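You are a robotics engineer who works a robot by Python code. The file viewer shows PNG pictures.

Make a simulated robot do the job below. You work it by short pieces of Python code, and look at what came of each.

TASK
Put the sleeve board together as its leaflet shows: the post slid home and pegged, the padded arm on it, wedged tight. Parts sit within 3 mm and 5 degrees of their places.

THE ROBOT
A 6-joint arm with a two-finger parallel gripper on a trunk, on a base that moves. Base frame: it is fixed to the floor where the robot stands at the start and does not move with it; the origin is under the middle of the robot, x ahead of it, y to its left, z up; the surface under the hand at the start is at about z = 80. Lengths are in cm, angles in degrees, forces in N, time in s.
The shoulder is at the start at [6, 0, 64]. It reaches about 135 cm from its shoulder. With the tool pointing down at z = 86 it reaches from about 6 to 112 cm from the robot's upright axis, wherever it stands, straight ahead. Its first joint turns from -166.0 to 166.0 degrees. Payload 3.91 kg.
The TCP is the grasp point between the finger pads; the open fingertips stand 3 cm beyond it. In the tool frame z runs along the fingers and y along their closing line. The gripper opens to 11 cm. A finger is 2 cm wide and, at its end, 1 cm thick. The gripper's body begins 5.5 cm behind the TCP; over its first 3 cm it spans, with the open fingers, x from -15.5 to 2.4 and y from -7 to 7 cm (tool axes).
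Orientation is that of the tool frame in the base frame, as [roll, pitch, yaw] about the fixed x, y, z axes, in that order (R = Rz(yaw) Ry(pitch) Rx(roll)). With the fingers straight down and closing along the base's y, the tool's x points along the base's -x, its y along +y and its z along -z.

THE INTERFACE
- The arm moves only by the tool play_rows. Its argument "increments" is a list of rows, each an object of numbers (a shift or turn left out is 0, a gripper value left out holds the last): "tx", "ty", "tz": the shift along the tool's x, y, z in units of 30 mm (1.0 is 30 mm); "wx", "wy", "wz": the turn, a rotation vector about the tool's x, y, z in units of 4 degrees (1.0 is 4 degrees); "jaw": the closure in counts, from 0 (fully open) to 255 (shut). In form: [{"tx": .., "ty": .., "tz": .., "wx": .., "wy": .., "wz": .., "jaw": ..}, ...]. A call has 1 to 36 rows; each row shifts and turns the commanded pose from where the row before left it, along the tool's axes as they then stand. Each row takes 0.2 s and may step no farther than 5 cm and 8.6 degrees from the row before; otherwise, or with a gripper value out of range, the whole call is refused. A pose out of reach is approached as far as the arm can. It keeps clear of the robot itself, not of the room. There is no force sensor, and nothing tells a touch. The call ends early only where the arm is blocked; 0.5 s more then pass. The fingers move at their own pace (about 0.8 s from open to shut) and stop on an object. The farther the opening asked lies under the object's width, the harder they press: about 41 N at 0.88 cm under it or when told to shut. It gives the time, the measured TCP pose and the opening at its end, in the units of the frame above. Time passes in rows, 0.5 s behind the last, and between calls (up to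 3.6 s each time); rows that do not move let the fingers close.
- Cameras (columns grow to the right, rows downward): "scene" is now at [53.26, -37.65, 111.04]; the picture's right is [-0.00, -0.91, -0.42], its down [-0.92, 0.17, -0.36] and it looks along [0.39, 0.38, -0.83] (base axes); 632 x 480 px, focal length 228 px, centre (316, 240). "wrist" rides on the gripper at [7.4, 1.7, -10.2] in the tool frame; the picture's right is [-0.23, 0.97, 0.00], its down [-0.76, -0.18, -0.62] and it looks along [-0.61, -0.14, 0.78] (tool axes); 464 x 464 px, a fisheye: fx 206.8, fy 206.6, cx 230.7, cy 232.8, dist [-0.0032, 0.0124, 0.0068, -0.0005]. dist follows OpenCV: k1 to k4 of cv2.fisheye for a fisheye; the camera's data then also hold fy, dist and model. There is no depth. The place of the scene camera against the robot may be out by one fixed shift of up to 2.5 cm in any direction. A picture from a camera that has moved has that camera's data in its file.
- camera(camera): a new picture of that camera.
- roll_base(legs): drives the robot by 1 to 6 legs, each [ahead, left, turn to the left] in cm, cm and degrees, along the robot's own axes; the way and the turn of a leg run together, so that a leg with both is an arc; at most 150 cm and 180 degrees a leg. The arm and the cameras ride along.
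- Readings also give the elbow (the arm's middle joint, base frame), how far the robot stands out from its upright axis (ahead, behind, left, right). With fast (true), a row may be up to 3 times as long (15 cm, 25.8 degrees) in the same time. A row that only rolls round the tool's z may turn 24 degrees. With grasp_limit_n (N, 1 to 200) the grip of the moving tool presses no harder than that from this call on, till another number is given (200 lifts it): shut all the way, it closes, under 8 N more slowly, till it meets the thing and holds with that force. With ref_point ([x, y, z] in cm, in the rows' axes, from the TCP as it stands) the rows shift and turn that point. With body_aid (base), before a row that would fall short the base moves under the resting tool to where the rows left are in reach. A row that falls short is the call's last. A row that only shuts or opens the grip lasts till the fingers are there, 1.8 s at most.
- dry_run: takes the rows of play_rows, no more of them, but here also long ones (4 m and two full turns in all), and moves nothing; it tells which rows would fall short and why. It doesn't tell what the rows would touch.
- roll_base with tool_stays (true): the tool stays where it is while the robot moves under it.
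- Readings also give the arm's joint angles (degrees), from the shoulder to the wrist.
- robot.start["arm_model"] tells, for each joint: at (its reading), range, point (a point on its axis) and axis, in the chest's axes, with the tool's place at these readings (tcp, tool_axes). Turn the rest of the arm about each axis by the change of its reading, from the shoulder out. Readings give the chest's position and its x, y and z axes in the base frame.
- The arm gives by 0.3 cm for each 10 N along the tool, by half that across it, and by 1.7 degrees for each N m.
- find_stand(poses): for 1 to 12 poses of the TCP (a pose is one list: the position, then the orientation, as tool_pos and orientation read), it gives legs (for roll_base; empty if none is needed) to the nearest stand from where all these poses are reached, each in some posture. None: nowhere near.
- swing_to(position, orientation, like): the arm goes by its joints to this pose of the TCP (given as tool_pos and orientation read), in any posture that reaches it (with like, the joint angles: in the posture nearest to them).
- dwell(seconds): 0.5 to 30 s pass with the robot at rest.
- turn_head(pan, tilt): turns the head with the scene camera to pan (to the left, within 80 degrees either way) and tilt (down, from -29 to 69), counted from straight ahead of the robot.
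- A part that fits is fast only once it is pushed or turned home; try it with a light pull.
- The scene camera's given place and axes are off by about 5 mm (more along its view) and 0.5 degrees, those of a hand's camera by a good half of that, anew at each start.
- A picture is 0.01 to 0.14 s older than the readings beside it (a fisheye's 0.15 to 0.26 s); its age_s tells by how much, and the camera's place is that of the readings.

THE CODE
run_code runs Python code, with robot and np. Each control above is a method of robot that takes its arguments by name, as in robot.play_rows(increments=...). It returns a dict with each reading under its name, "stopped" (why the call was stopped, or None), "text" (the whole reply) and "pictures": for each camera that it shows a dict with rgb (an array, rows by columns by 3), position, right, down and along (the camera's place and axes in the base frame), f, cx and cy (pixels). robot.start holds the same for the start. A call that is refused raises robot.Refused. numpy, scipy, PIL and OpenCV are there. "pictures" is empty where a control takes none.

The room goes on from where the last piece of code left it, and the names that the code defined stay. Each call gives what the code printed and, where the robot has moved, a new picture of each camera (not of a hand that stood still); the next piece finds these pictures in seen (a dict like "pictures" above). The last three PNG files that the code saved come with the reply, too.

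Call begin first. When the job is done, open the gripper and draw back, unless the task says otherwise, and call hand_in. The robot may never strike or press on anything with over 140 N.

Request:
begin()

```text
The code runs in /workdir/runs/start0.
clock: 0.0
tool_pos: [37.89, -41.73, 107.02]
orientation: [-179.9, 0.0, -179.9]
width: 10.99
joint angles: [52.8, -6.9, 0.0, 97.2, 0.1, 89.6, -52.8]
elbow: [4.62, 2.15, 123.45]
robot x, y, heading: [-0.22, 0.12, 0.0]
stands out: [53.5, 30.5, 30.5, 48.8]
chest position: [6.16, -0.15, 64.02]
chest axes: [[1.0, 0.0, -0.0019], [0.0, 1.0, 0.0012], [0.0019, -0.0012, 1.0]]
head pan, tilt: [24.7, -23.2]
at 0 s; pictures: scene, wrist
```

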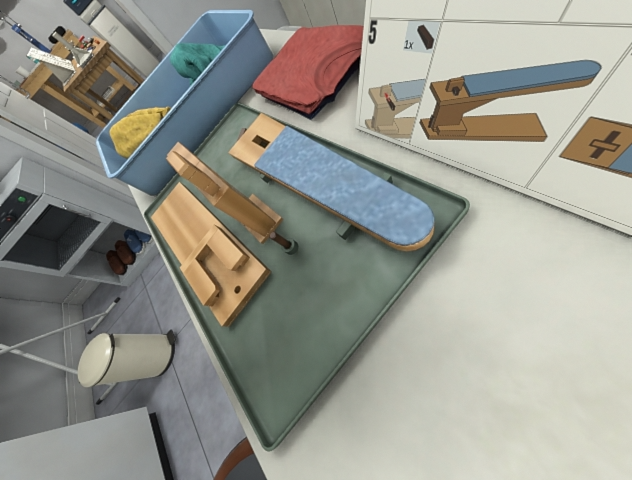

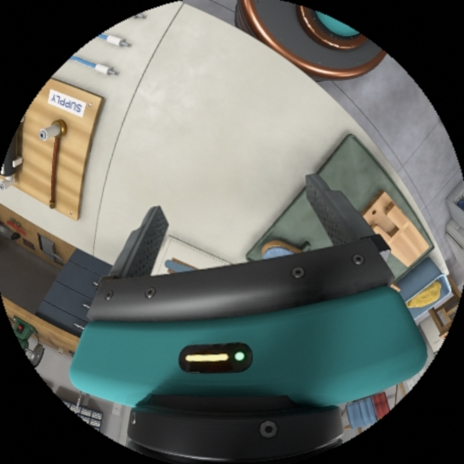

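```python
import pprint
s=robot.start
for k,v in s.items():
    if k!='pictures': print(k, v)
for c,p in s['pictures'].items():
    print(c,{k:v for k,v in p.items() if k!='rgb'})
from PIL import Image
def save(a,name,sc=2,box=None):
    im=Image.fromarray(np.asarray(a).astype(np.uint8))
    if box: im=im.crop(box)
    im=im.resize((int(im.width*sc),int(im.height*sc)),Image.LANCZOS)
    im.save(name)
save(s['pictures']['scene']['rgb'],'a.png',2.5)
print([m for m in dir(robot) if not m.startswith('_')])
```

```text
stopped None
text clock: 0.0
tool_pos: [37.89, -41.73, 107.02]
orientation: [-179.9, 0.0, -179.9]
width: 10.99
joint angles: [52.8, -6.9, 0.0, 97.2, 0.1, 89.6, -52.8]
elbow: [4.62, 2.15, 123.45]
robot x, y, heading: [-0.22, 0.12, 0.0]
stands out: [53.5, 30.5, 30.5, 48.8]
chest position: [6.16, -0.15, 64.02]
chest axes: [[1.0, 0.0, -0.0019], [0.0, 1.0, 0.0012], [0.0019, -0.0012, 1.0]]
head pan, tilt: [24.7, -23.2]
clock 0.0
tool_pos [37.89, -41.73, 107.02]
orientation [-179.9, 0.0, -179.9]
width 10.99
joint angles [52.8, -6.9, 0.0, 97.2, 0.1, 89.6, -52.8]
elbow [4.62, 2.15, 123.45]
robot x, y, heading [-0.22, 0.12, 0.0]
stands out [53.5, 30.5, 30.5, 48.8]
chest position [6.16, -0.15, 64.02]
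chest axes [[1.0, 0.0, -0.0019], [0.0, 1.0, 0.0012], [0.0019, -0.0012, 1.0]]
head pan, tilt [24.7, -23.2]
arm_model {'at': [52.84, -6.87, 0.0, 97.21, 0.05, 89.59, -52.81], 'range': [[-164.0, 164.0], [-84.0, 118.0], [0.0, 0.0], [2.0, 147.0], [-164.0, 164.0], [-115.0, 115.0], [-172.0, 172.0]], 'point': [[-0.09, 0.06, -14.94], [-0.12, 0.08, 0.06], [-1.44, 1.79, 17.72], [-1.74, 2.14, 59.47], [8.84, -11.83, 64.02], [31.32, -41.48, 63.88], [31.34, -41.5, 56.88]], 'axis': [[0.0019, -0.0012, -1.0], [0.797, 0.604, 0.0008], [0.0, 0.0, 0.0], [0.797, 0.604, 0.0008], [0.604, -0.797, -0.0037], [0.797, 0.604, 0.0017], [0.0034, -0.0017, -1.0]], 'slides': [False, False, False, False, False, False, False], 'tcp': [31.39, -41.52, 43.38], 'tool_axes': [[-1.0, 0.0006, -0.0034], [0.0006, 1.0, -0.0017], [0.0034, -0.0017, -1.0]]}
scene {'position': array([ 53.26, -37.65, 111.04]), 'right': array([-7.000e-04, -9.084e-01, -4.182e-01]), 'down': array([-0.919 ,  0.1655, -0.3578]), 'along': array([ 0.3942,  0.3841, -0.8349]), 'f': 228.0, 'cx': 316.0, 'cy': 240.0, 'age_s': 0.05}
wrist {'position': array([ 30.53, -40.21, 117.27]), 'right': array([2.272e-01, 9.738e-01, 8.000e-04]), 'down': array([ 0.763 , -0.1786,  0.6212]), 'along': array([ 0.6052, -0.1406, -0.7836]), 'f': 206.8, 'cx': 230.7, 'cy': 232.8, 'fy': 206.6, 'dist': array([-0.0032,  0.0124,  0.0068, -0.0005]), 'model': 'fisheye', 'age_s': 0.248}
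['Refused', 'start']
at 0 s; pictures: a.png
```

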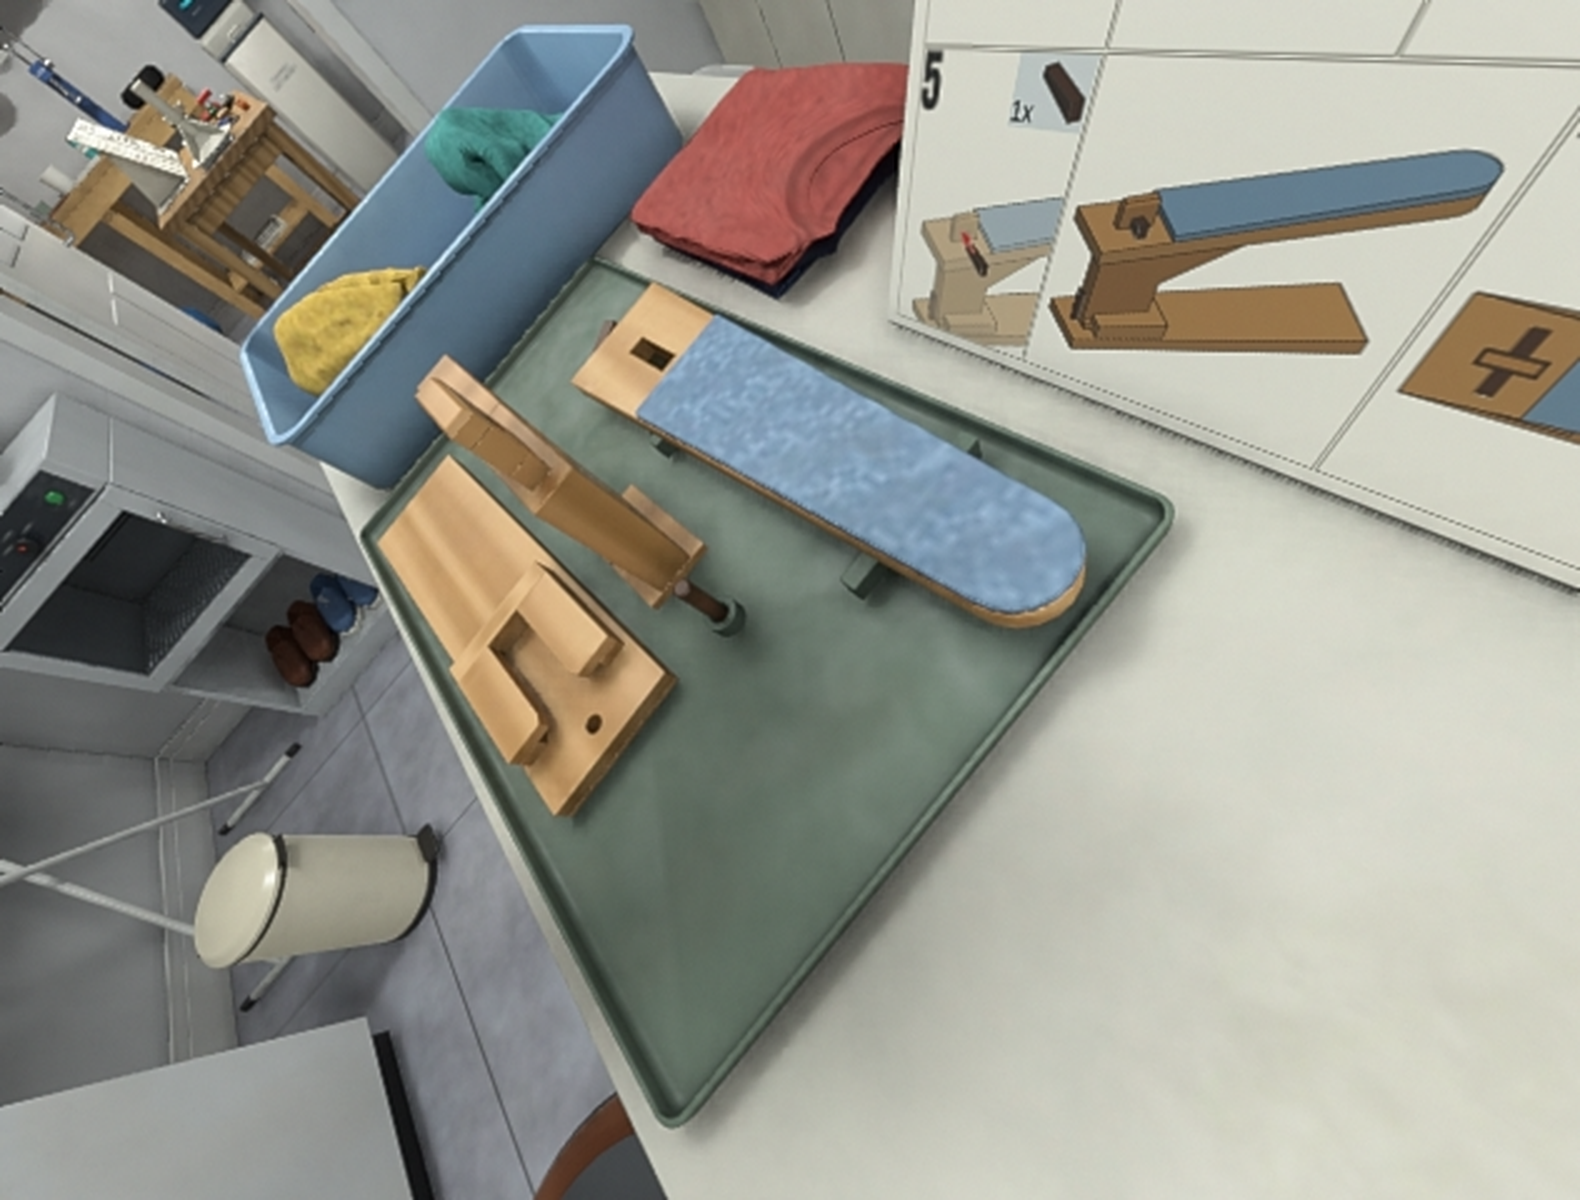

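```python
def info(r):
    print({k:v for k,v in r.items() if k not in('pictures','text')})
def cinfo(p): print({k:v for k,v in p.items() if k!='rgb'})
r=robot.turn_head(pan=10,tilt=-29)
info(r)
for c,p in r['pictures'].items(): cinfo(p)
```

```text
{'stopped': None, 'clock': 1.2, 'tool_pos': [37.89, -41.74, 106.99], 'orientation': [180.0, -0.1, -179.9], 'width': 10.99, 'joint angles': [52.8, -6.8, 0.0, 97.2, 0.0, 89.6, -52.8], 'elbow': [4.62, 2.15, 123.45], 'robot x, y, heading': [-0.22, 0.12, 0.0], 'stands out': [54.1, 30.5, 30.5, 48.8], 'chest position': [6.16, -0.15, 64.02], 'chest axes': [[1.0, 0.0, -0.0019], [0.0, 1.0, 0.0012], [0.0019, -0.0012, 1.0]], 'head pan, tilt': [10.0, -28.6]}
at 1 s; pictures: scene, wrist
```

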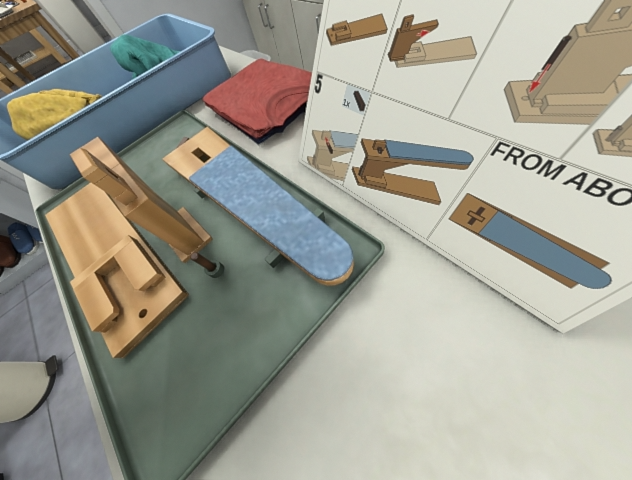

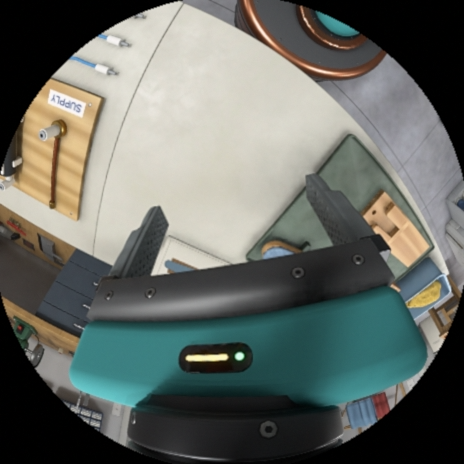

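```python
cinfo(seen['scene'])
r=robot.turn_head(pan=-15,tilt=-29)
p=robot.camera(camera='scene')['pictures']['scene']; cinfo(p)
save(p['rgb'],'a.png',2.5)
```

```text
{'position': array([ 54.17, -40.2 , 110.92]), 'right': array([-9.000e-04, -9.844e-01, -1.757e-01]), 'down': array([-0.8785,  0.0847, -0.4701]), 'along': array([ 0.4777,  0.1539, -0.8649]), 'f': 228.0, 'cx': 316.0, 'cy': 240.0, 'age_s': 0.024}
{'position': array([ 54.17, -44.17, 111.08]), 'right': array([-2.000e-04, -9.668e-01,  2.556e-01]), 'down': array([-0.8786, -0.1218, -0.4617]), 'along': array([ 0.4775, -0.2247, -0.8494]), 'f': 228.0, 'cx': 316.0, 'cy': 240.0, 'age_s': 0.052}
at 2 s; pictures: scene, wrist, a.png
```

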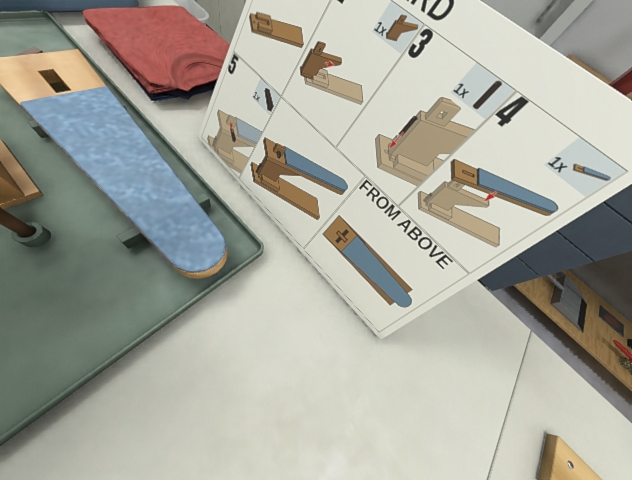

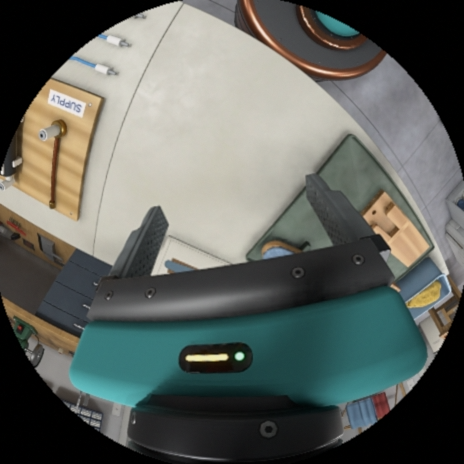

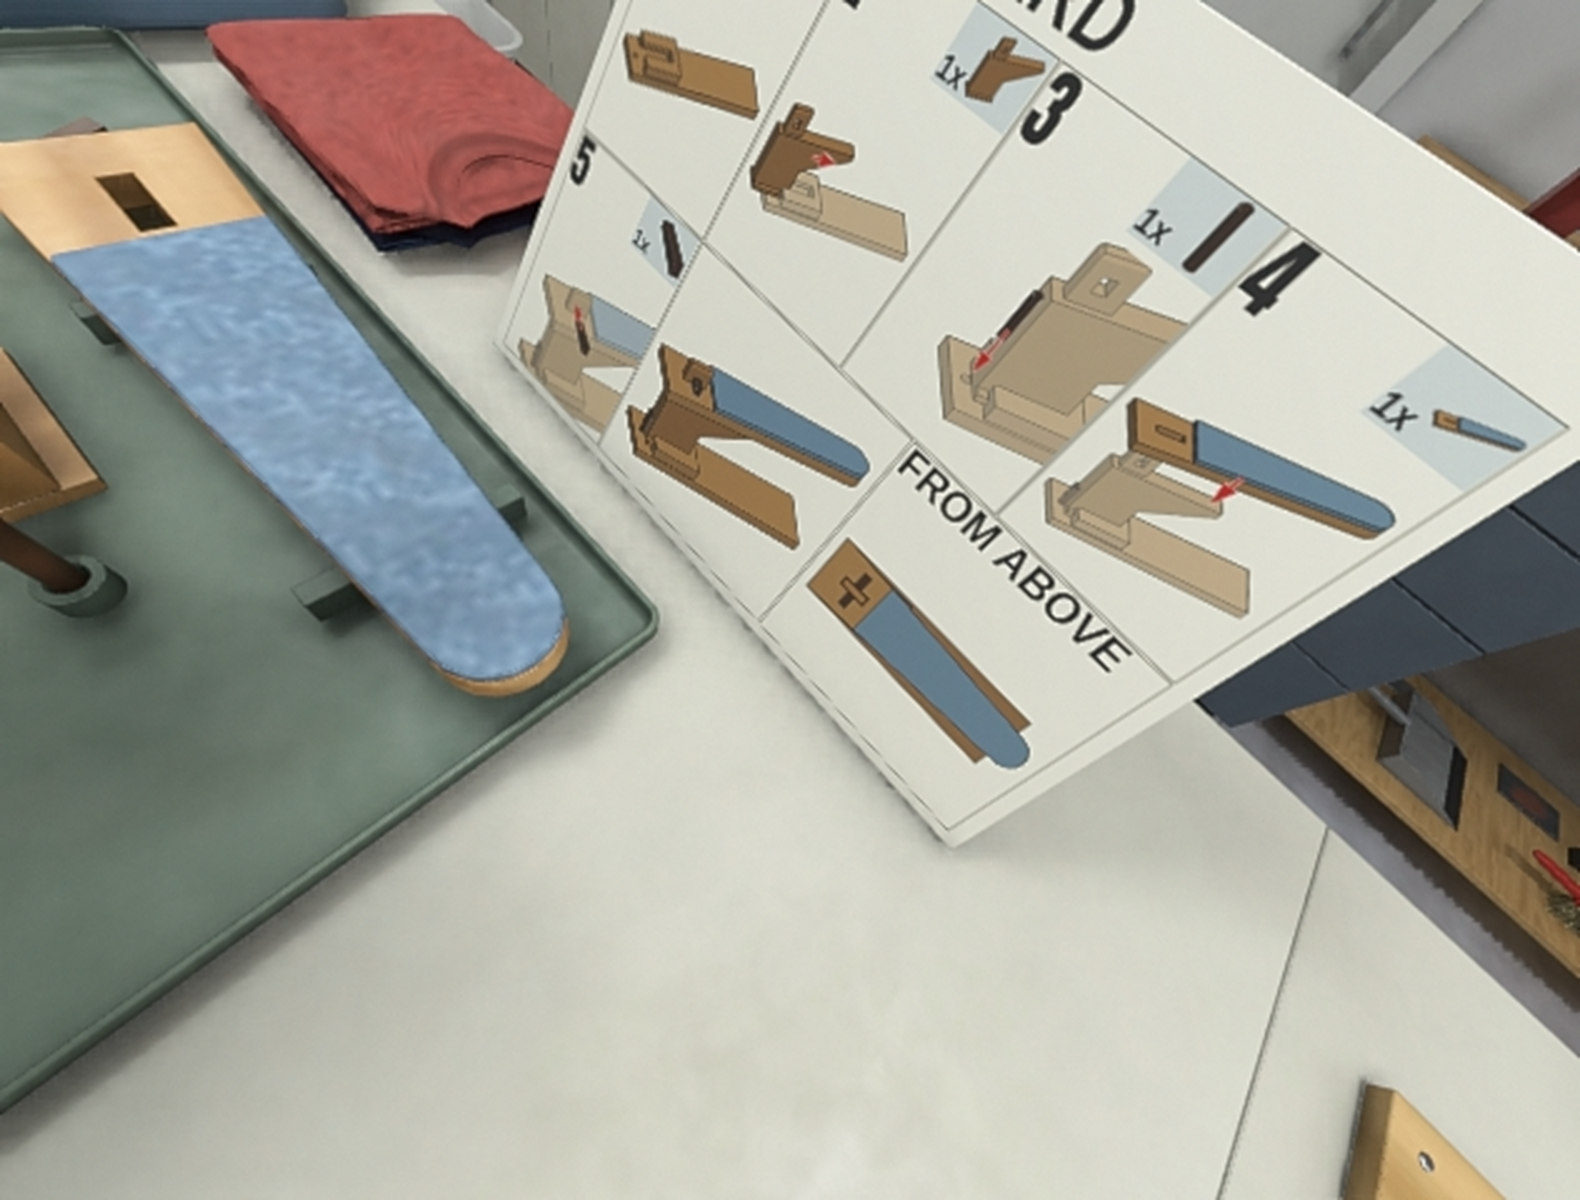

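```python
from scipy.spatial.transform import Rotation as Rot
import cv2
def Rm(o): return Rot.from_euler('xyz',o,degrees=True).as_matrix()
def eul(R): return Rot.from_matrix(R).as_euler('xyz',degrees=True)
ST={'r':r}
def upd(r):
    ST['r']=r; return r
def pose():
    r=ST['r']; return np.array(r['tool_pos'],float),Rm(r['orientation'])
def short(r=None):
    r=r or ST['r']
    print('t',r['clock'],'pos',r['tool_pos'],'ori',r['orientation'],'w',r['width'],'stop',r['stopped'],'J',r['joint angles'])
def mkrows(p0,R0,p1,R1,step=3.0,astep=6.0,jaw=None,n=None):
    p0=np.array(p0,float);p1=np.array(p1,float)
    rv=Rot.from_matrix(R0.T@R1).as_rotvec()
    ang=np.degrees(np.linalg.norm(rv)); d=np.linalg.norm(p1-p0)
    if n is None: n=max(1,int(np.ceil(max(d/step,ang/astep))))
    rows=[];R=R0.copy();dR=Rot.from_rotvec(rv/n).as_matrix()
    for i in range(n):
        t=R.T@(p1-p0)/n/3.0; w=np.degrees(rv/n)/4
        row=dict(tx=float(t[0]),ty=float(t[1]),tz=float(t[2]),wx=float(w[0]),wy=float(w[1]),wz=float(w[2]))
        if jaw is not None: row['jaw']=jaw
        rows.append(row);R=R@dR
    return rows
def play(rows,**kw):
    r=None
    for i in range(0,len(rows),36):
        r=upd(robot.play_rows(increments=rows[i:i+36],**kw))
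        if r['stopped']: print('STOPPED',r['stopped']);break
    return r
def move(p1=None,R1=None,step=3.0,astep=6.0,jaw=None,**kw):
    p0,R0=pose()
    if p1 is None:p1=p0
    if R1 is None:R1=R0
    return play(mkrows(p0,R0,p1,R1,step,astep,jaw),**kw)
p,R=pose()
r=move(p+[0,0,10]); short(); print(r['text'])
for c,q in r['pictures'].items(): cinfo(q)
```

```text
t 4.5 pos [37.49, -41.71, 117.19] ori [180.0, -0.1, -179.9] w 10.99 stop None J [53.0, -5.4, 0.0, 85.0, 0.0, 100.4, -53.0]
clock: 4.5
tool_pos: [37.49, -41.71, 117.19]
orientation: [180.0, -0.1, -179.9]
width: 10.99
joint angles: [53.0, -5.4, 0.0, 85.0, 0.0, 100.4, -53.0]
elbow: [5.36, 0.65, 123.49]
joints allow a turn about the tool's z of: [220.0, -110.0]
robot x, y, heading: [-0.22, 0.12, 0.0]
stands out: [53.9, 30.5, 30.5, 48.7]
chest position: [6.16, -0.15, 64.02]
chest axes: [[1.0, 0.0, -0.0018], [0.0, 1.0, 0.0012], [0.0018, -0.0012, 1.0]]
head pan, tilt: [-14.9, -28.6]
at 4 s; pictures: scene, wrist
```

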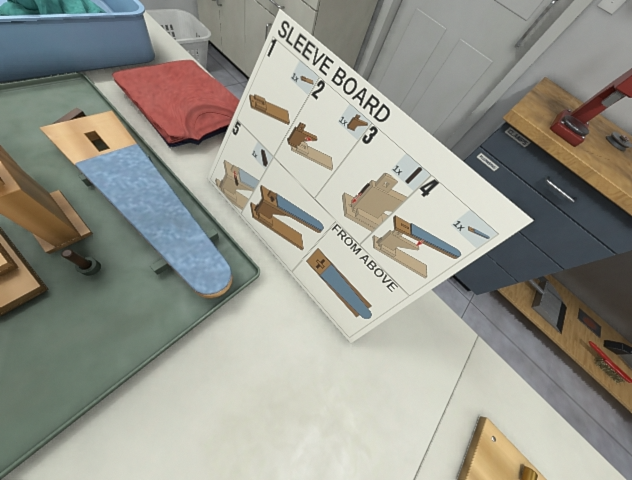

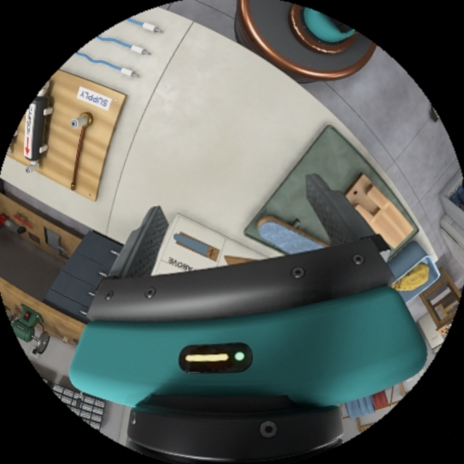

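```python
def camtool(q):
    p,R=pose()
    print('pos',np.round(R.T@(q['position']-p),2),'right',np.round(R.T@q['right'],3),'down',np.round(R.T@q['down'],3),'along',np.round(R.T@q['along'],3))
camtool(seen['scene']);camtool(seen['wrist'])
save(seen['scene']['rgb'],'a.png',4,(190,0,550,350))
r=upd(robot.turn_head(pan=0,tilt=30));short()
q=robot.camera(camera='scene')['pictures']['scene'];camtool(q)
save(q['rgb'],'b.png',1)
r=upd(robot.turn_head(pan=0,tilt=0));short()
q=robot.camera(camera='scene')['pictures']['scene'];camtool(q)
```

```text
pos [-16.44  -2.42  -4.12] right [ 0.002 -0.967 -0.256] down [ 0.878 -0.12   0.463] along [-0.479 -0.226  0.848]
pos [  7.14   1.57 -10.29] right [-0.228  0.974 -0.002] down [-0.761 -0.18  -0.623] along [-0.607 -0.14   0.782]
t 6.1 pos [37.5, -41.73, 117.16] ori [180.0, -0.1, -179.9] w 10.99 stop None J [53.0, -5.3, 0.0, 85.0, 0.0, 100.4, -53.0]
pos [-4.83 -0.04 -1.49] right [ 0.002 -1.    -0.   ] down [ 0.867  0.002 -0.498] along [0.498 0.001 0.867]
t 7.5 pos [37.5, -41.73, 117.16] ori [180.0, -0.1, -179.9] w 10.99 stop None J [53.0, -5.3, 0.0, 85.0, 0.0, 100.4, -53.0]
pos [-11.06  -0.03  -1.16] right [ 0.002 -1.     0.002] down [ 1.     0.002 -0.001] along [0.001 0.002 1.   ]
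at 7 s; pictures: scene, wrist, a.png, b.png
```

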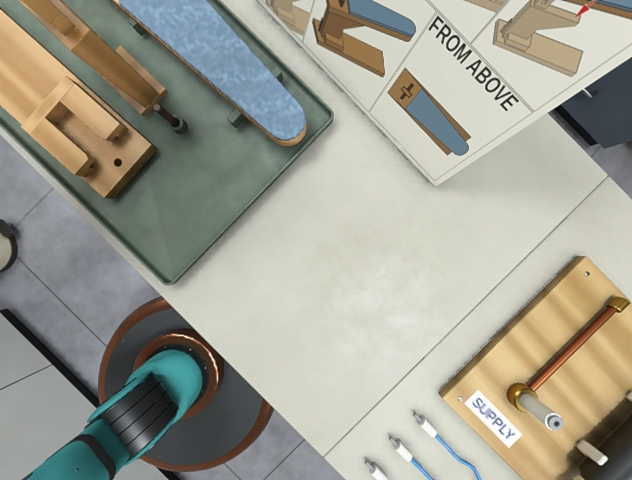

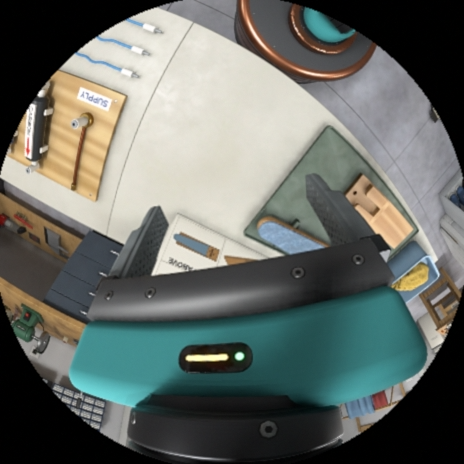

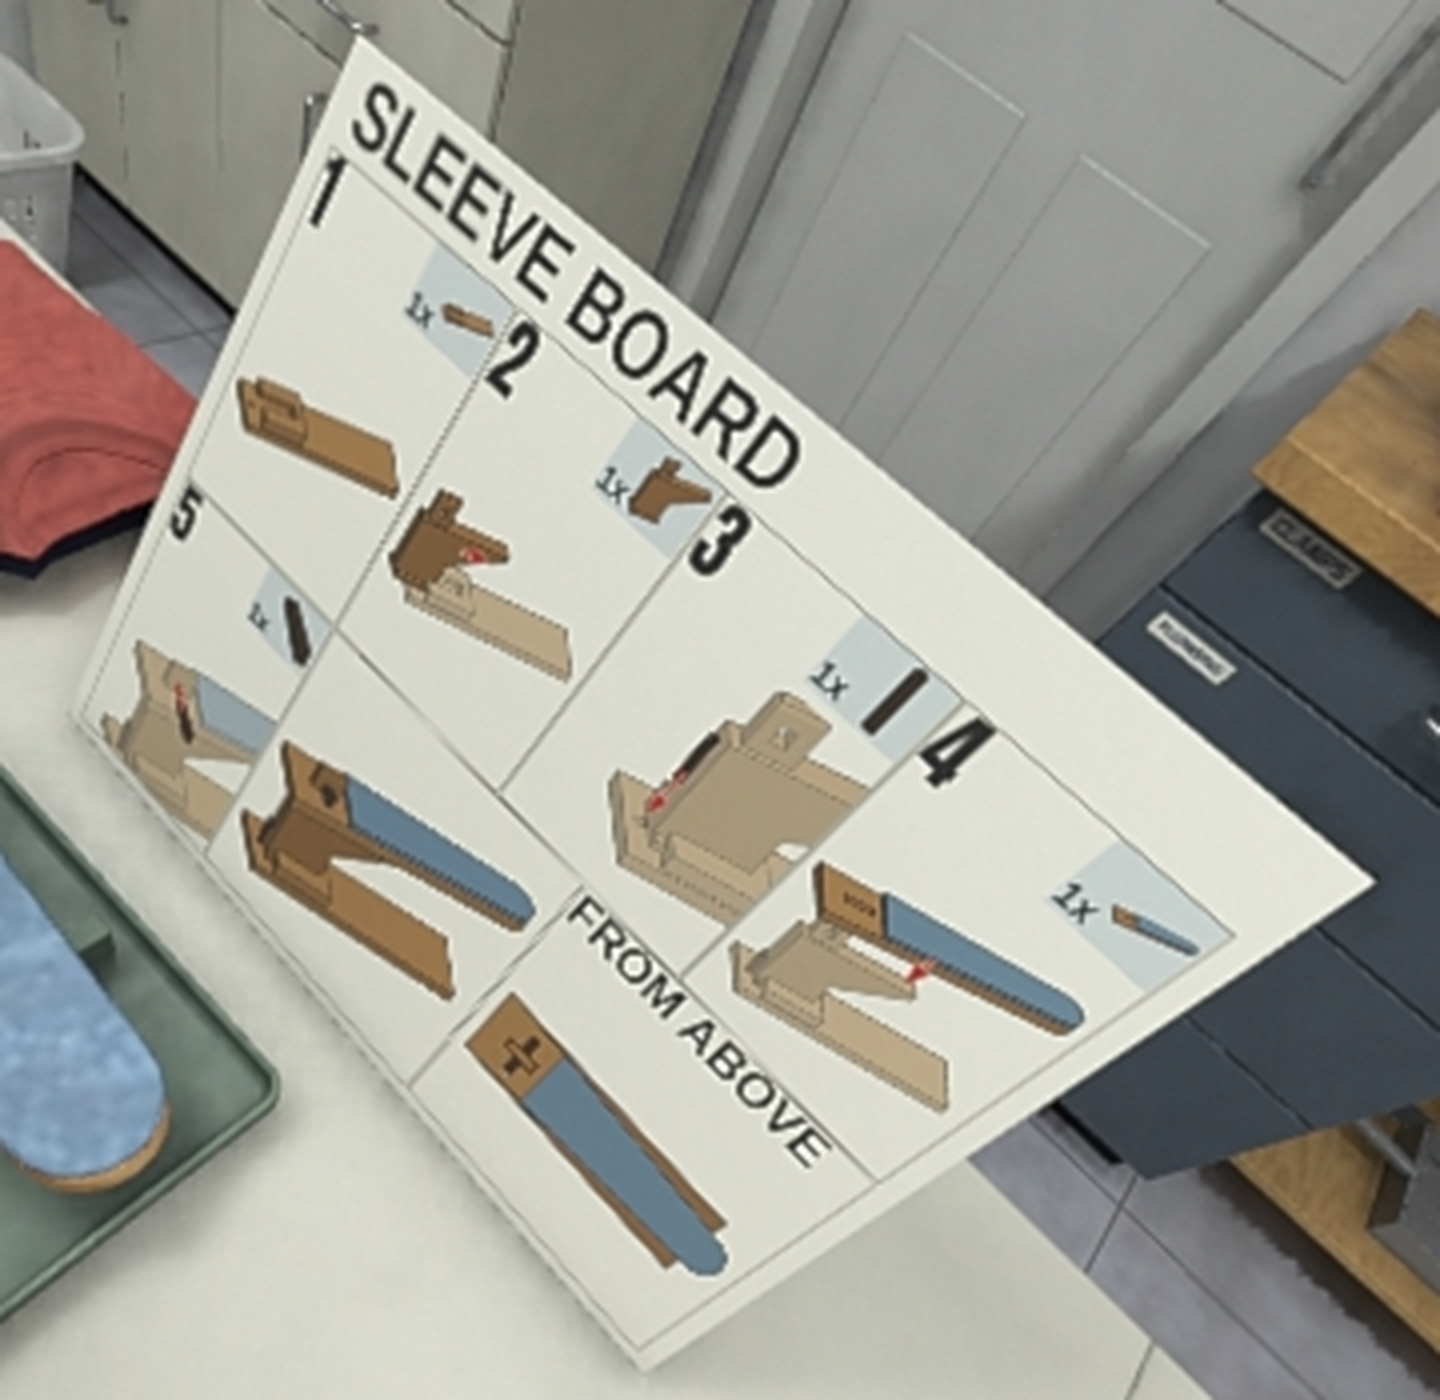

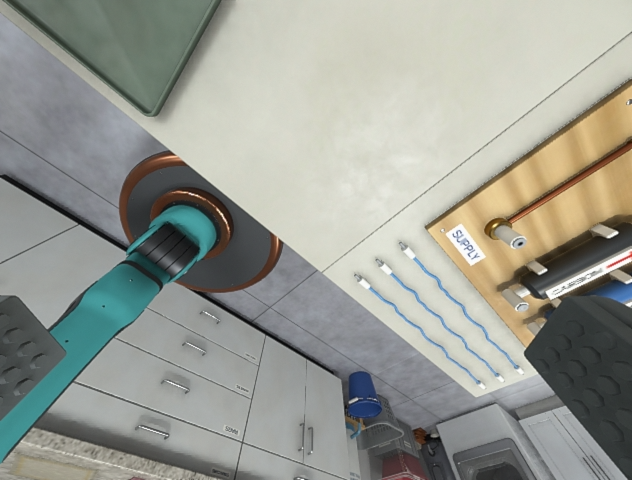

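```python
LOG=[]
def snap(cam='scene',tag=''):
    rr=robot.camera(camera=cam); q=rr['pictures'][cam]
    if 'tool_pos' in rr: upd(rr)
    p,R=pose()
    q=dict(q); q['tp']=p; q['tR']=R; q['cam']=cam; q['tag']=tag; q['head']=ST['r'].get('head pan, tilt'); q['base']=ST['r'].get('robot x, y, heading'); q['J']=ST['r']['joint angles'];q['w']=ST['r']['width']
    LOG.append(q); return q
def Rdown(yaw):  # yaw: direction (deg) in which the head side (-x tool) points
    return Rot.from_euler('z',yaw,degrees=True).as_matrix()@np.diag([-1.,1,-1])
q=snap(); print(ST['r'].keys())
r=move([60,-8,120],Rdown(0));short()
r=upd(robot.dwell(seconds=0.5));short()
q=snap();save(q['rgb'],'a.png',2.5);cinfo(q)
```

```text
dict_keys(['stopped', 'text', 'clock', 'tool_pos', 'orientation', 'width', 'joint angles', 'elbow', 'robot x, y, heading', 'stands out', 'chest position', 'chest axes', 'head pan, tilt', 'pictures'])
t 11.5 pos [60.28, -7.94, 119.99] ori [180.0, -0.1, -179.9] w 10.99 stop None J [8.4, -2.1, 0.0, 78.6, 0.1, 103.5, -8.3]
t 12.0 pos [60.27, -7.95, 119.99] ori [180.0, -0.1, -179.9] w 10.99 stop None J [8.4, -2.1, 0.0, 78.6, 0.1, 103.5, -8.3]
{'position': array([ 71.29,  -7.97, 121.15]), 'right': array([-7.0e-04, -1.0e+00, -1.1e-03]), 'down': array([-1.e+00,  7.e-04,  3.e-03]), 'along': array([-0.003 ,  0.0011, -1.    ]), 'f': 228.0, 'cx': 316.0, 'cy': 240.0, 'age_s': 0.043, 'tp': array([ 60.27,  -7.95, 119.99]), 'tR': array([[-9.99996954e-01, -1.74532837e-03, -1.74532571e-03],
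       [-1.74532571e-03,  9.99998477e-01, -3.04617110e-06],
       [ 1.74532837e-03,  1.22464447e-16, -9.99998477e-01]]), 'cam': 'scene', 'tag': '', 'head': [0.0, 0.1], 'base': [-0.22, 0.12, 0.0], 'J': [8.4, -2.1, 0.0, 78.6, 0.1, 103.5, -8.3], 'w': 10.99}
at 12 s; pictures: scene, wrist, a.png
```

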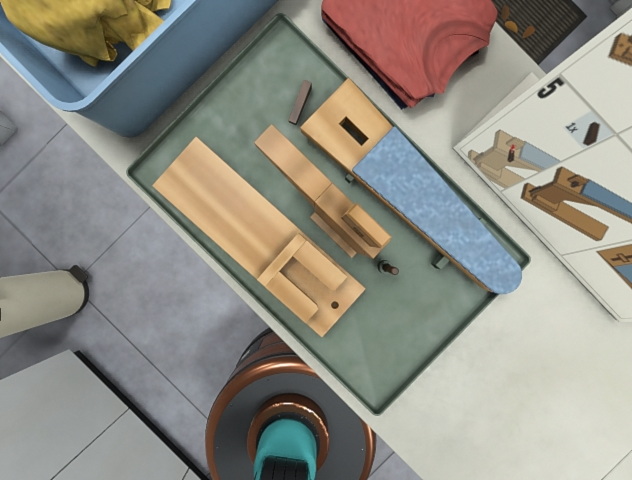

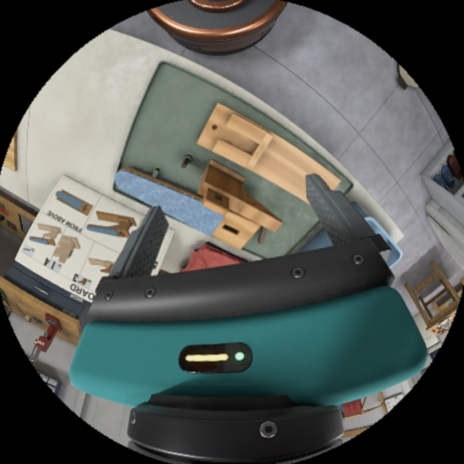

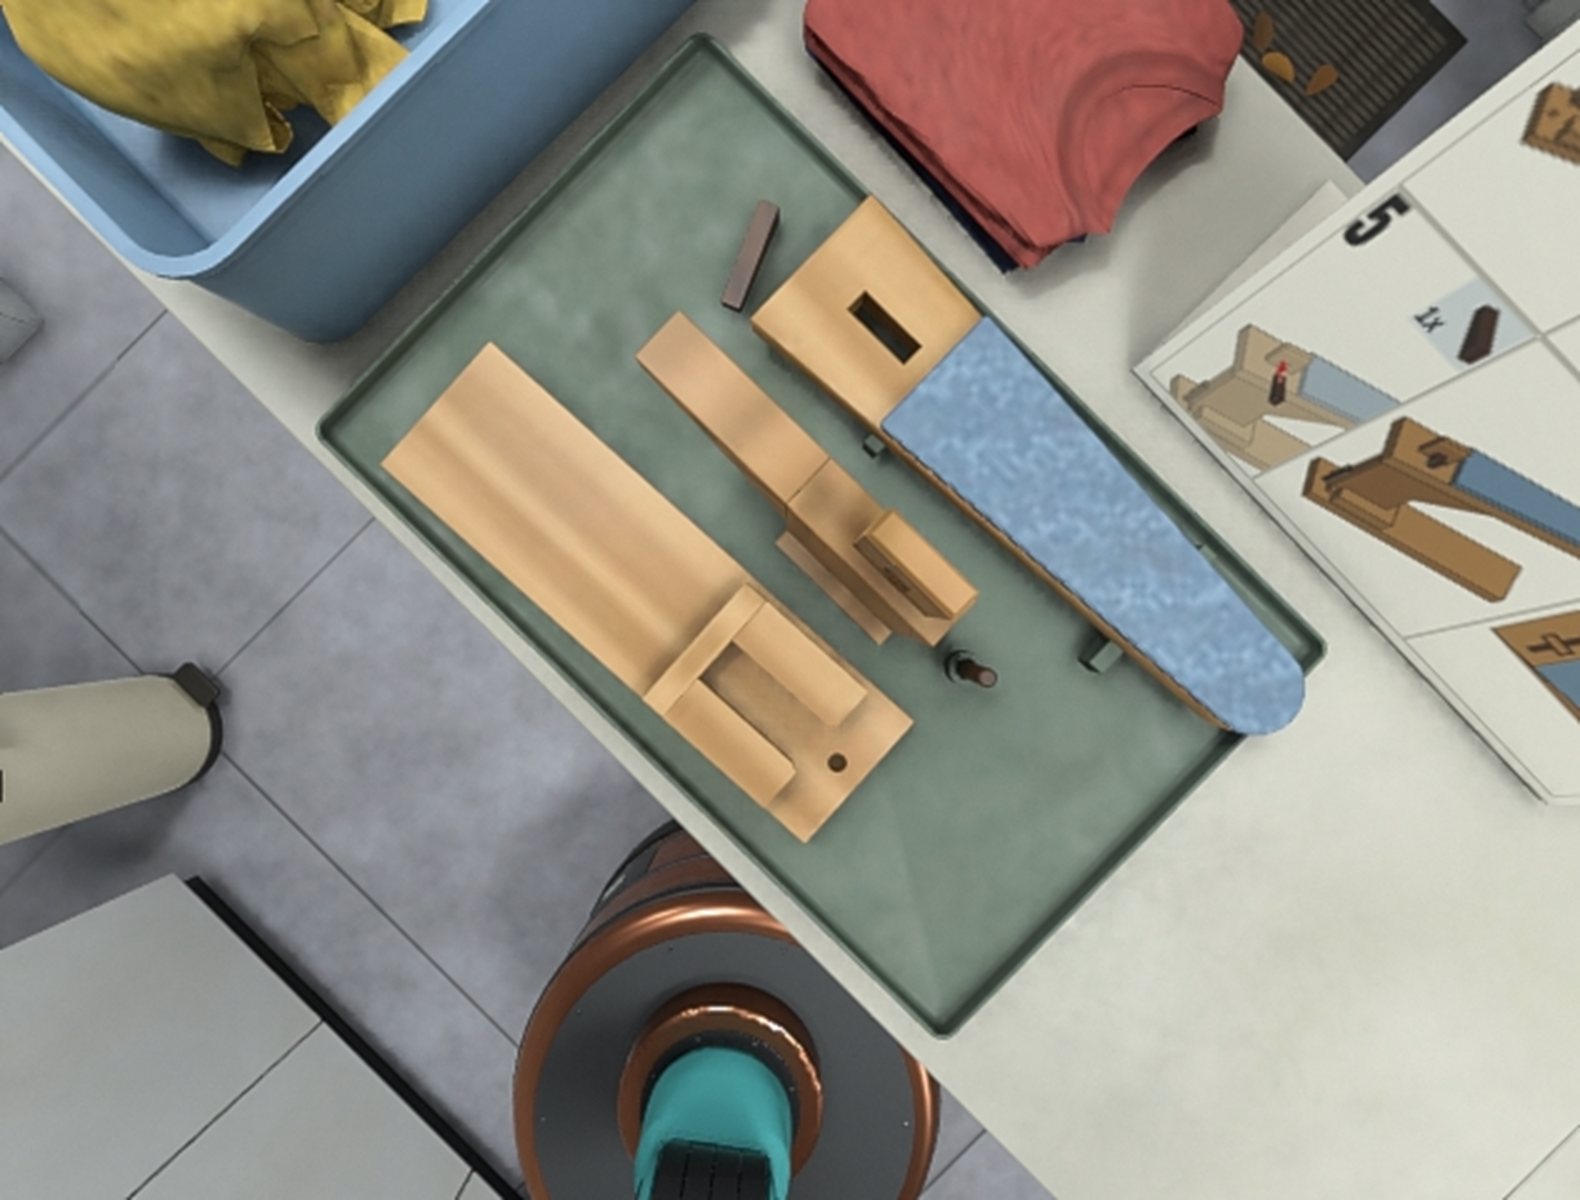

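```python
for pan,tilt in [(0,-29),(0,-15),(0,0),(0,10),(0,20),(0,30),(30,10),(-30,10),(60,0),(80,-29),(0,0)]:
    r=upd(robot.turn_head(pan=pan,tilt=tilt))
    q=snap(tag='cal')
    p,R=pose()
    print(r['head pan, tilt'],r['stands out'],'ahead rel tcp',round(r['stands out'][0]-0.22-p[0],2),'cam',np.round(R.T@(q['position']-p),2), r['tool_pos'])
def grid(qs,name,cols=3,sc=1):
    ims=[np.asarray(q['rgb'] if isinstance(q,dict) else q).astype(np.uint8) for q in qs]
    h=max(i.shape[0] for i in ims);w=max(i.shape[1] for i in ims)
    rows=(len(ims)+cols-1)//cols
    G=np.zeros((rows*h,cols*w,3),np.uint8)
    for k,i in enumerate(ims): G[(k//cols)*h:(k//cols)*h+i.shape[0],(k%cols)*w:(k%cols)*w+i.shape[1]]=i
    save(G,name,sc)
grid(LOG[-9:],'a.png',3,0.9)
```

```text
[0.0, -28.6] [76.6, 30.5, 30.5, 30.5] ahead rel tcp 16.11 cam [-16.39  -0.06  -3.82] [60.27, -7.95, 120.0]
[0.0, -15.0] [75.1, 30.5, 30.5, 30.5] ahead rel tcp 14.61 cam [-14.02  -0.04  -2.23] [60.27, -7.95, 119.99]
[0.0, 0.0] [73.0, 30.5, 30.5, 30.5] ahead rel tcp 12.51 cam [-11.04  -0.04  -1.18] [60.27, -7.95, 119.99]
[0.0, 9.9] [72.4, 30.5, 30.5, 30.5] ahead rel tcp 11.91 cam [-8.95 -0.04 -0.93] [60.27, -7.95, 119.99]
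[0.0, 20.0] [71.9, 30.5, 30.5, 30.5] ahead rel tcp 11.41 cam [-6.82 -0.03 -1.04] [60.27, -7.95, 119.99]
[0.0, 29.9] [71.3, 30.5, 30.5, 30.5] ahead rel tcp 10.81 cam [-4.8  -0.03 -1.51] [60.27, -7.95, 119.99]
[30.0, 10.1] [72.4, 30.5, 30.5, 30.5] ahead rel tcp 11.91 cam [-8.94  6.01 -2.56] [60.27, -7.95, 119.99]
[-30.0, 10.1] [72.4, 30.5, 30.5, 30.5] ahead rel tcp 11.91 cam [-8.9  -6.1  -2.54] [60.27, -7.95, 120.0]
[60.1, 0.0] [73.0, 30.5, 30.5, 30.5] ahead rel tcp 12.51 cam [-11.06  10.23  -7.14] [60.27, -7.95, 119.99]
[80.0, -28.5] [76.6, 30.5, 30.5, 30.5] ahead rel tcp 16.11 cam [-16.42   9.01 -11.45] [60.27, -7.95, 119.99]
[0.0, -0.1] [73.0, 30.5, 30.5, 30.5] ahead rel tcp 12.51 cam [-11.06  -0.05  -1.18] [60.27, -7.95, 120.0]
at 27 s; pictures: scene, wrist, a.png
```

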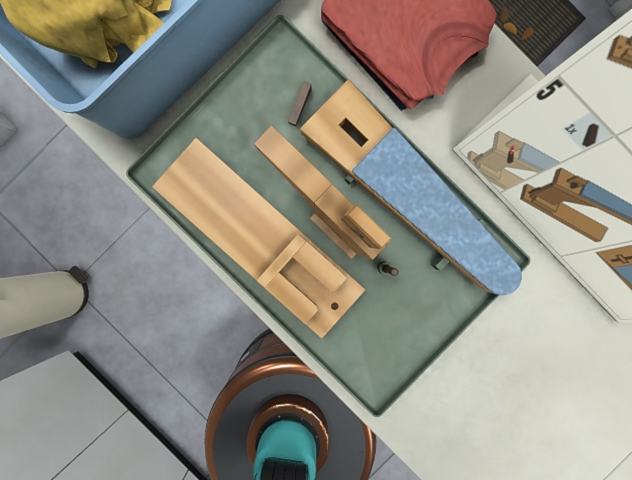

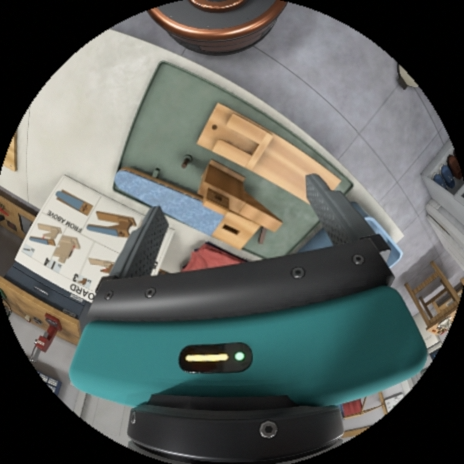

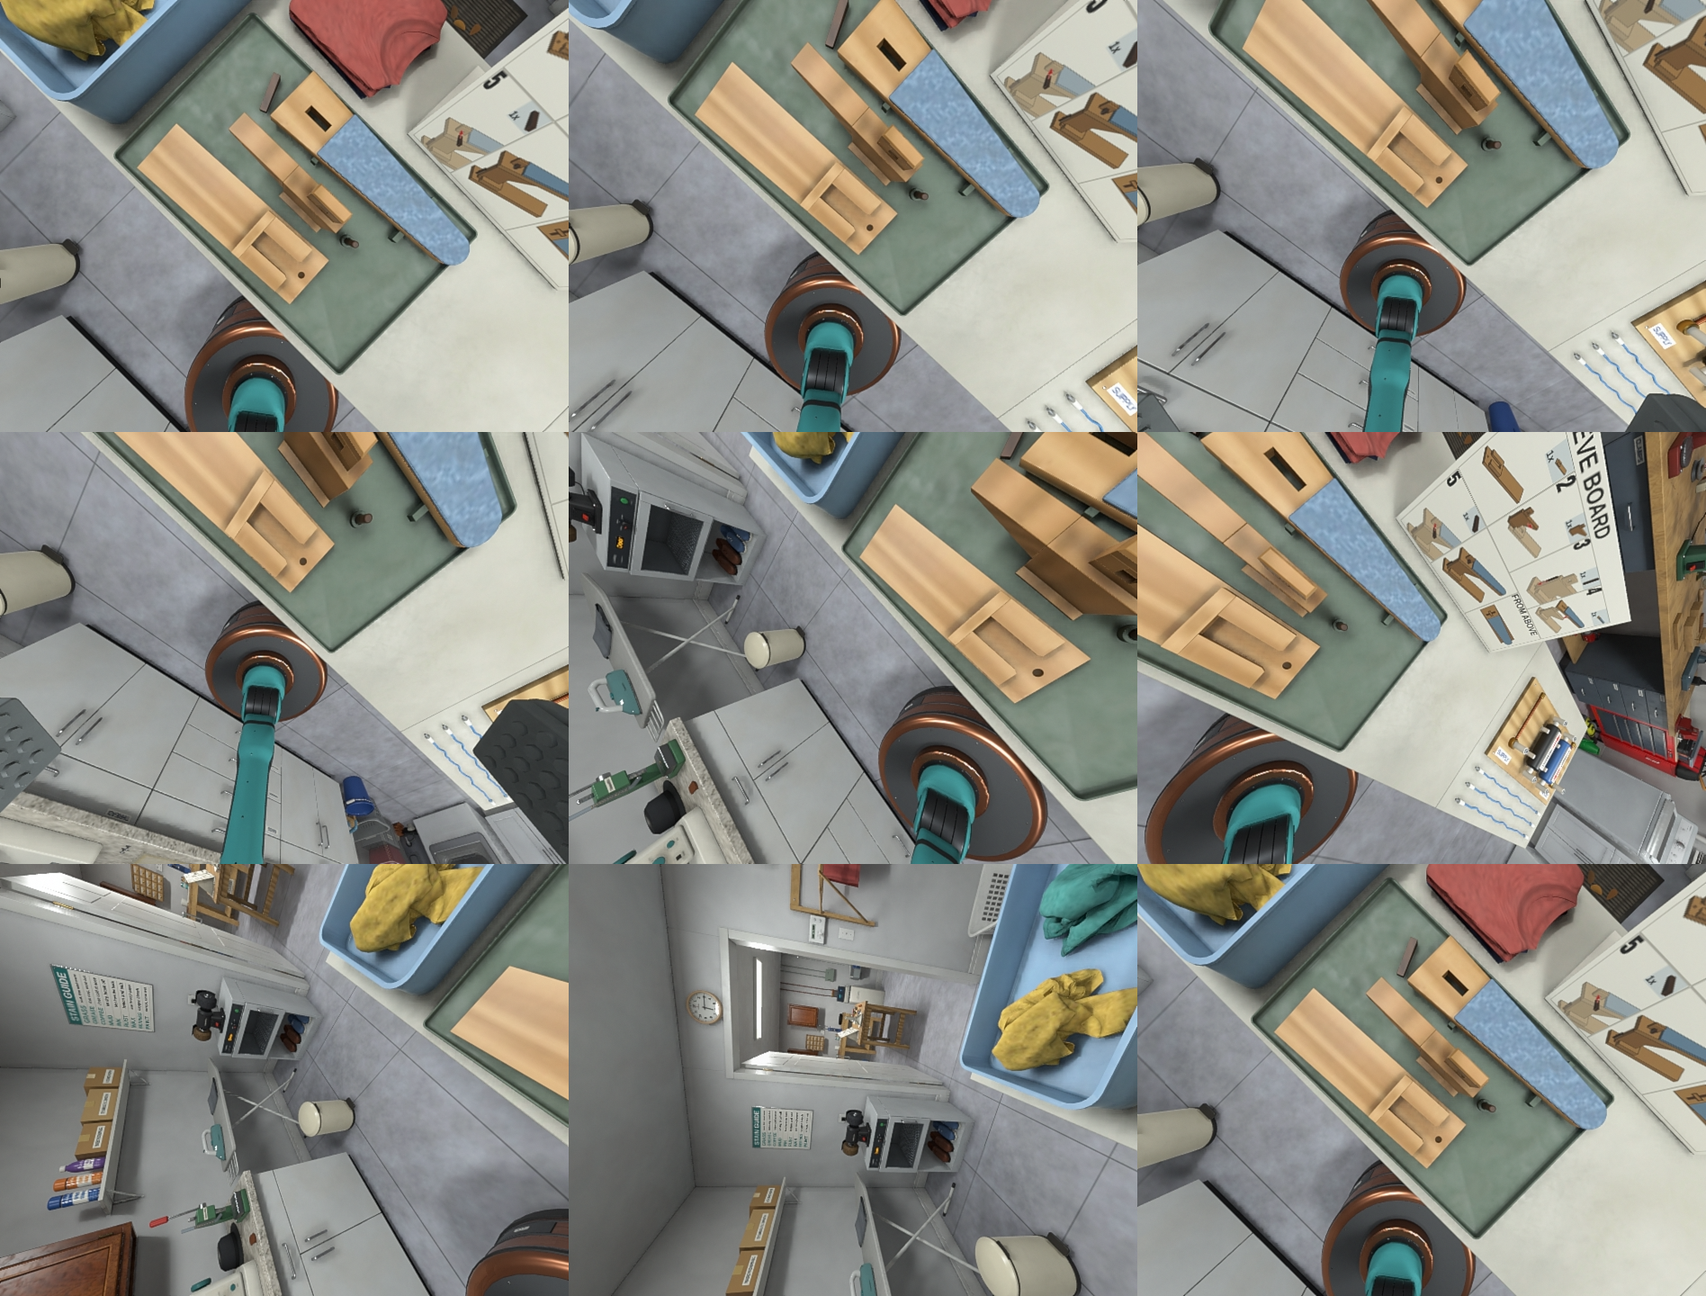

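```python
def head(pan,tilt): return upd(robot.turn_head(pan=pan,tilt=tilt))
def both(tag=''):
    upd(robot.dwell(seconds=0.5))
    a=snap('scene',tag); b=snap('wrist',tag); return a,b
n0=len(LOG)
for pos,yaw in [([62,-10,116],45),([72,-14,116],90),([78,-12,118],135),([66,2,116],-45),([72,8,118],-90),([80,6,118],-135)]:
    p,R=pose()
    r=move(pos,Rdown(yaw),step=3,astep=7);short()
    both('cal')
grid(LOG[n0::2],'a.png',3,0.9)
grid(LOG[n0+1::2],'b.png',3,1)
```

```text
t 29.4 pos [62.0, -10.06, 115.91] ori [-179.9, -0.1, -135.3] w 10.99 stop None J [10.1, -1.3, 0.0, 82.1, -0.1, 99.1, -54.9]
t 31.9 pos [72.02, -14.08, 116.11] ori [-179.8, 0.3, -89.9] w 10.99 stop None J [12.1, 9.3, 0.0, 69.4, 0.3, 100.9, -102.1]
t 35.0 pos [78.07, -12.0, 118.03] ori [179.9, -0.1, -44.9] w 10.99 stop None J [9.4, 16.2, 0.0, 58.1, -0.2, 105.4, -144.5]
t 42.1 pos [66.05, 2.07, 115.85] ori [-179.9, 0.0, 135.0] w 10.99 stop None J [-2.0, 1.9, 0.0, 78.6, 0.0, 99.4, 46.9]
t 44.6 pos [72.09, 7.99, 118.13] ori [180.0, -0.3, 90.1] w 10.99 stop None J [-6.8, 9.1, 0.0, 67.6, 0.3, 103.2, 96.9]
t 47.1 pos [79.88, 6.02, 118.02] ori [180.0, 0.1, 44.7] w 10.99 stop None J [-4.7, 17.7, 0.0, 55.9, -0.2, 106.3, 140.0]
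at 48 s; pictures: scene, wrist, a.png, b.png
```

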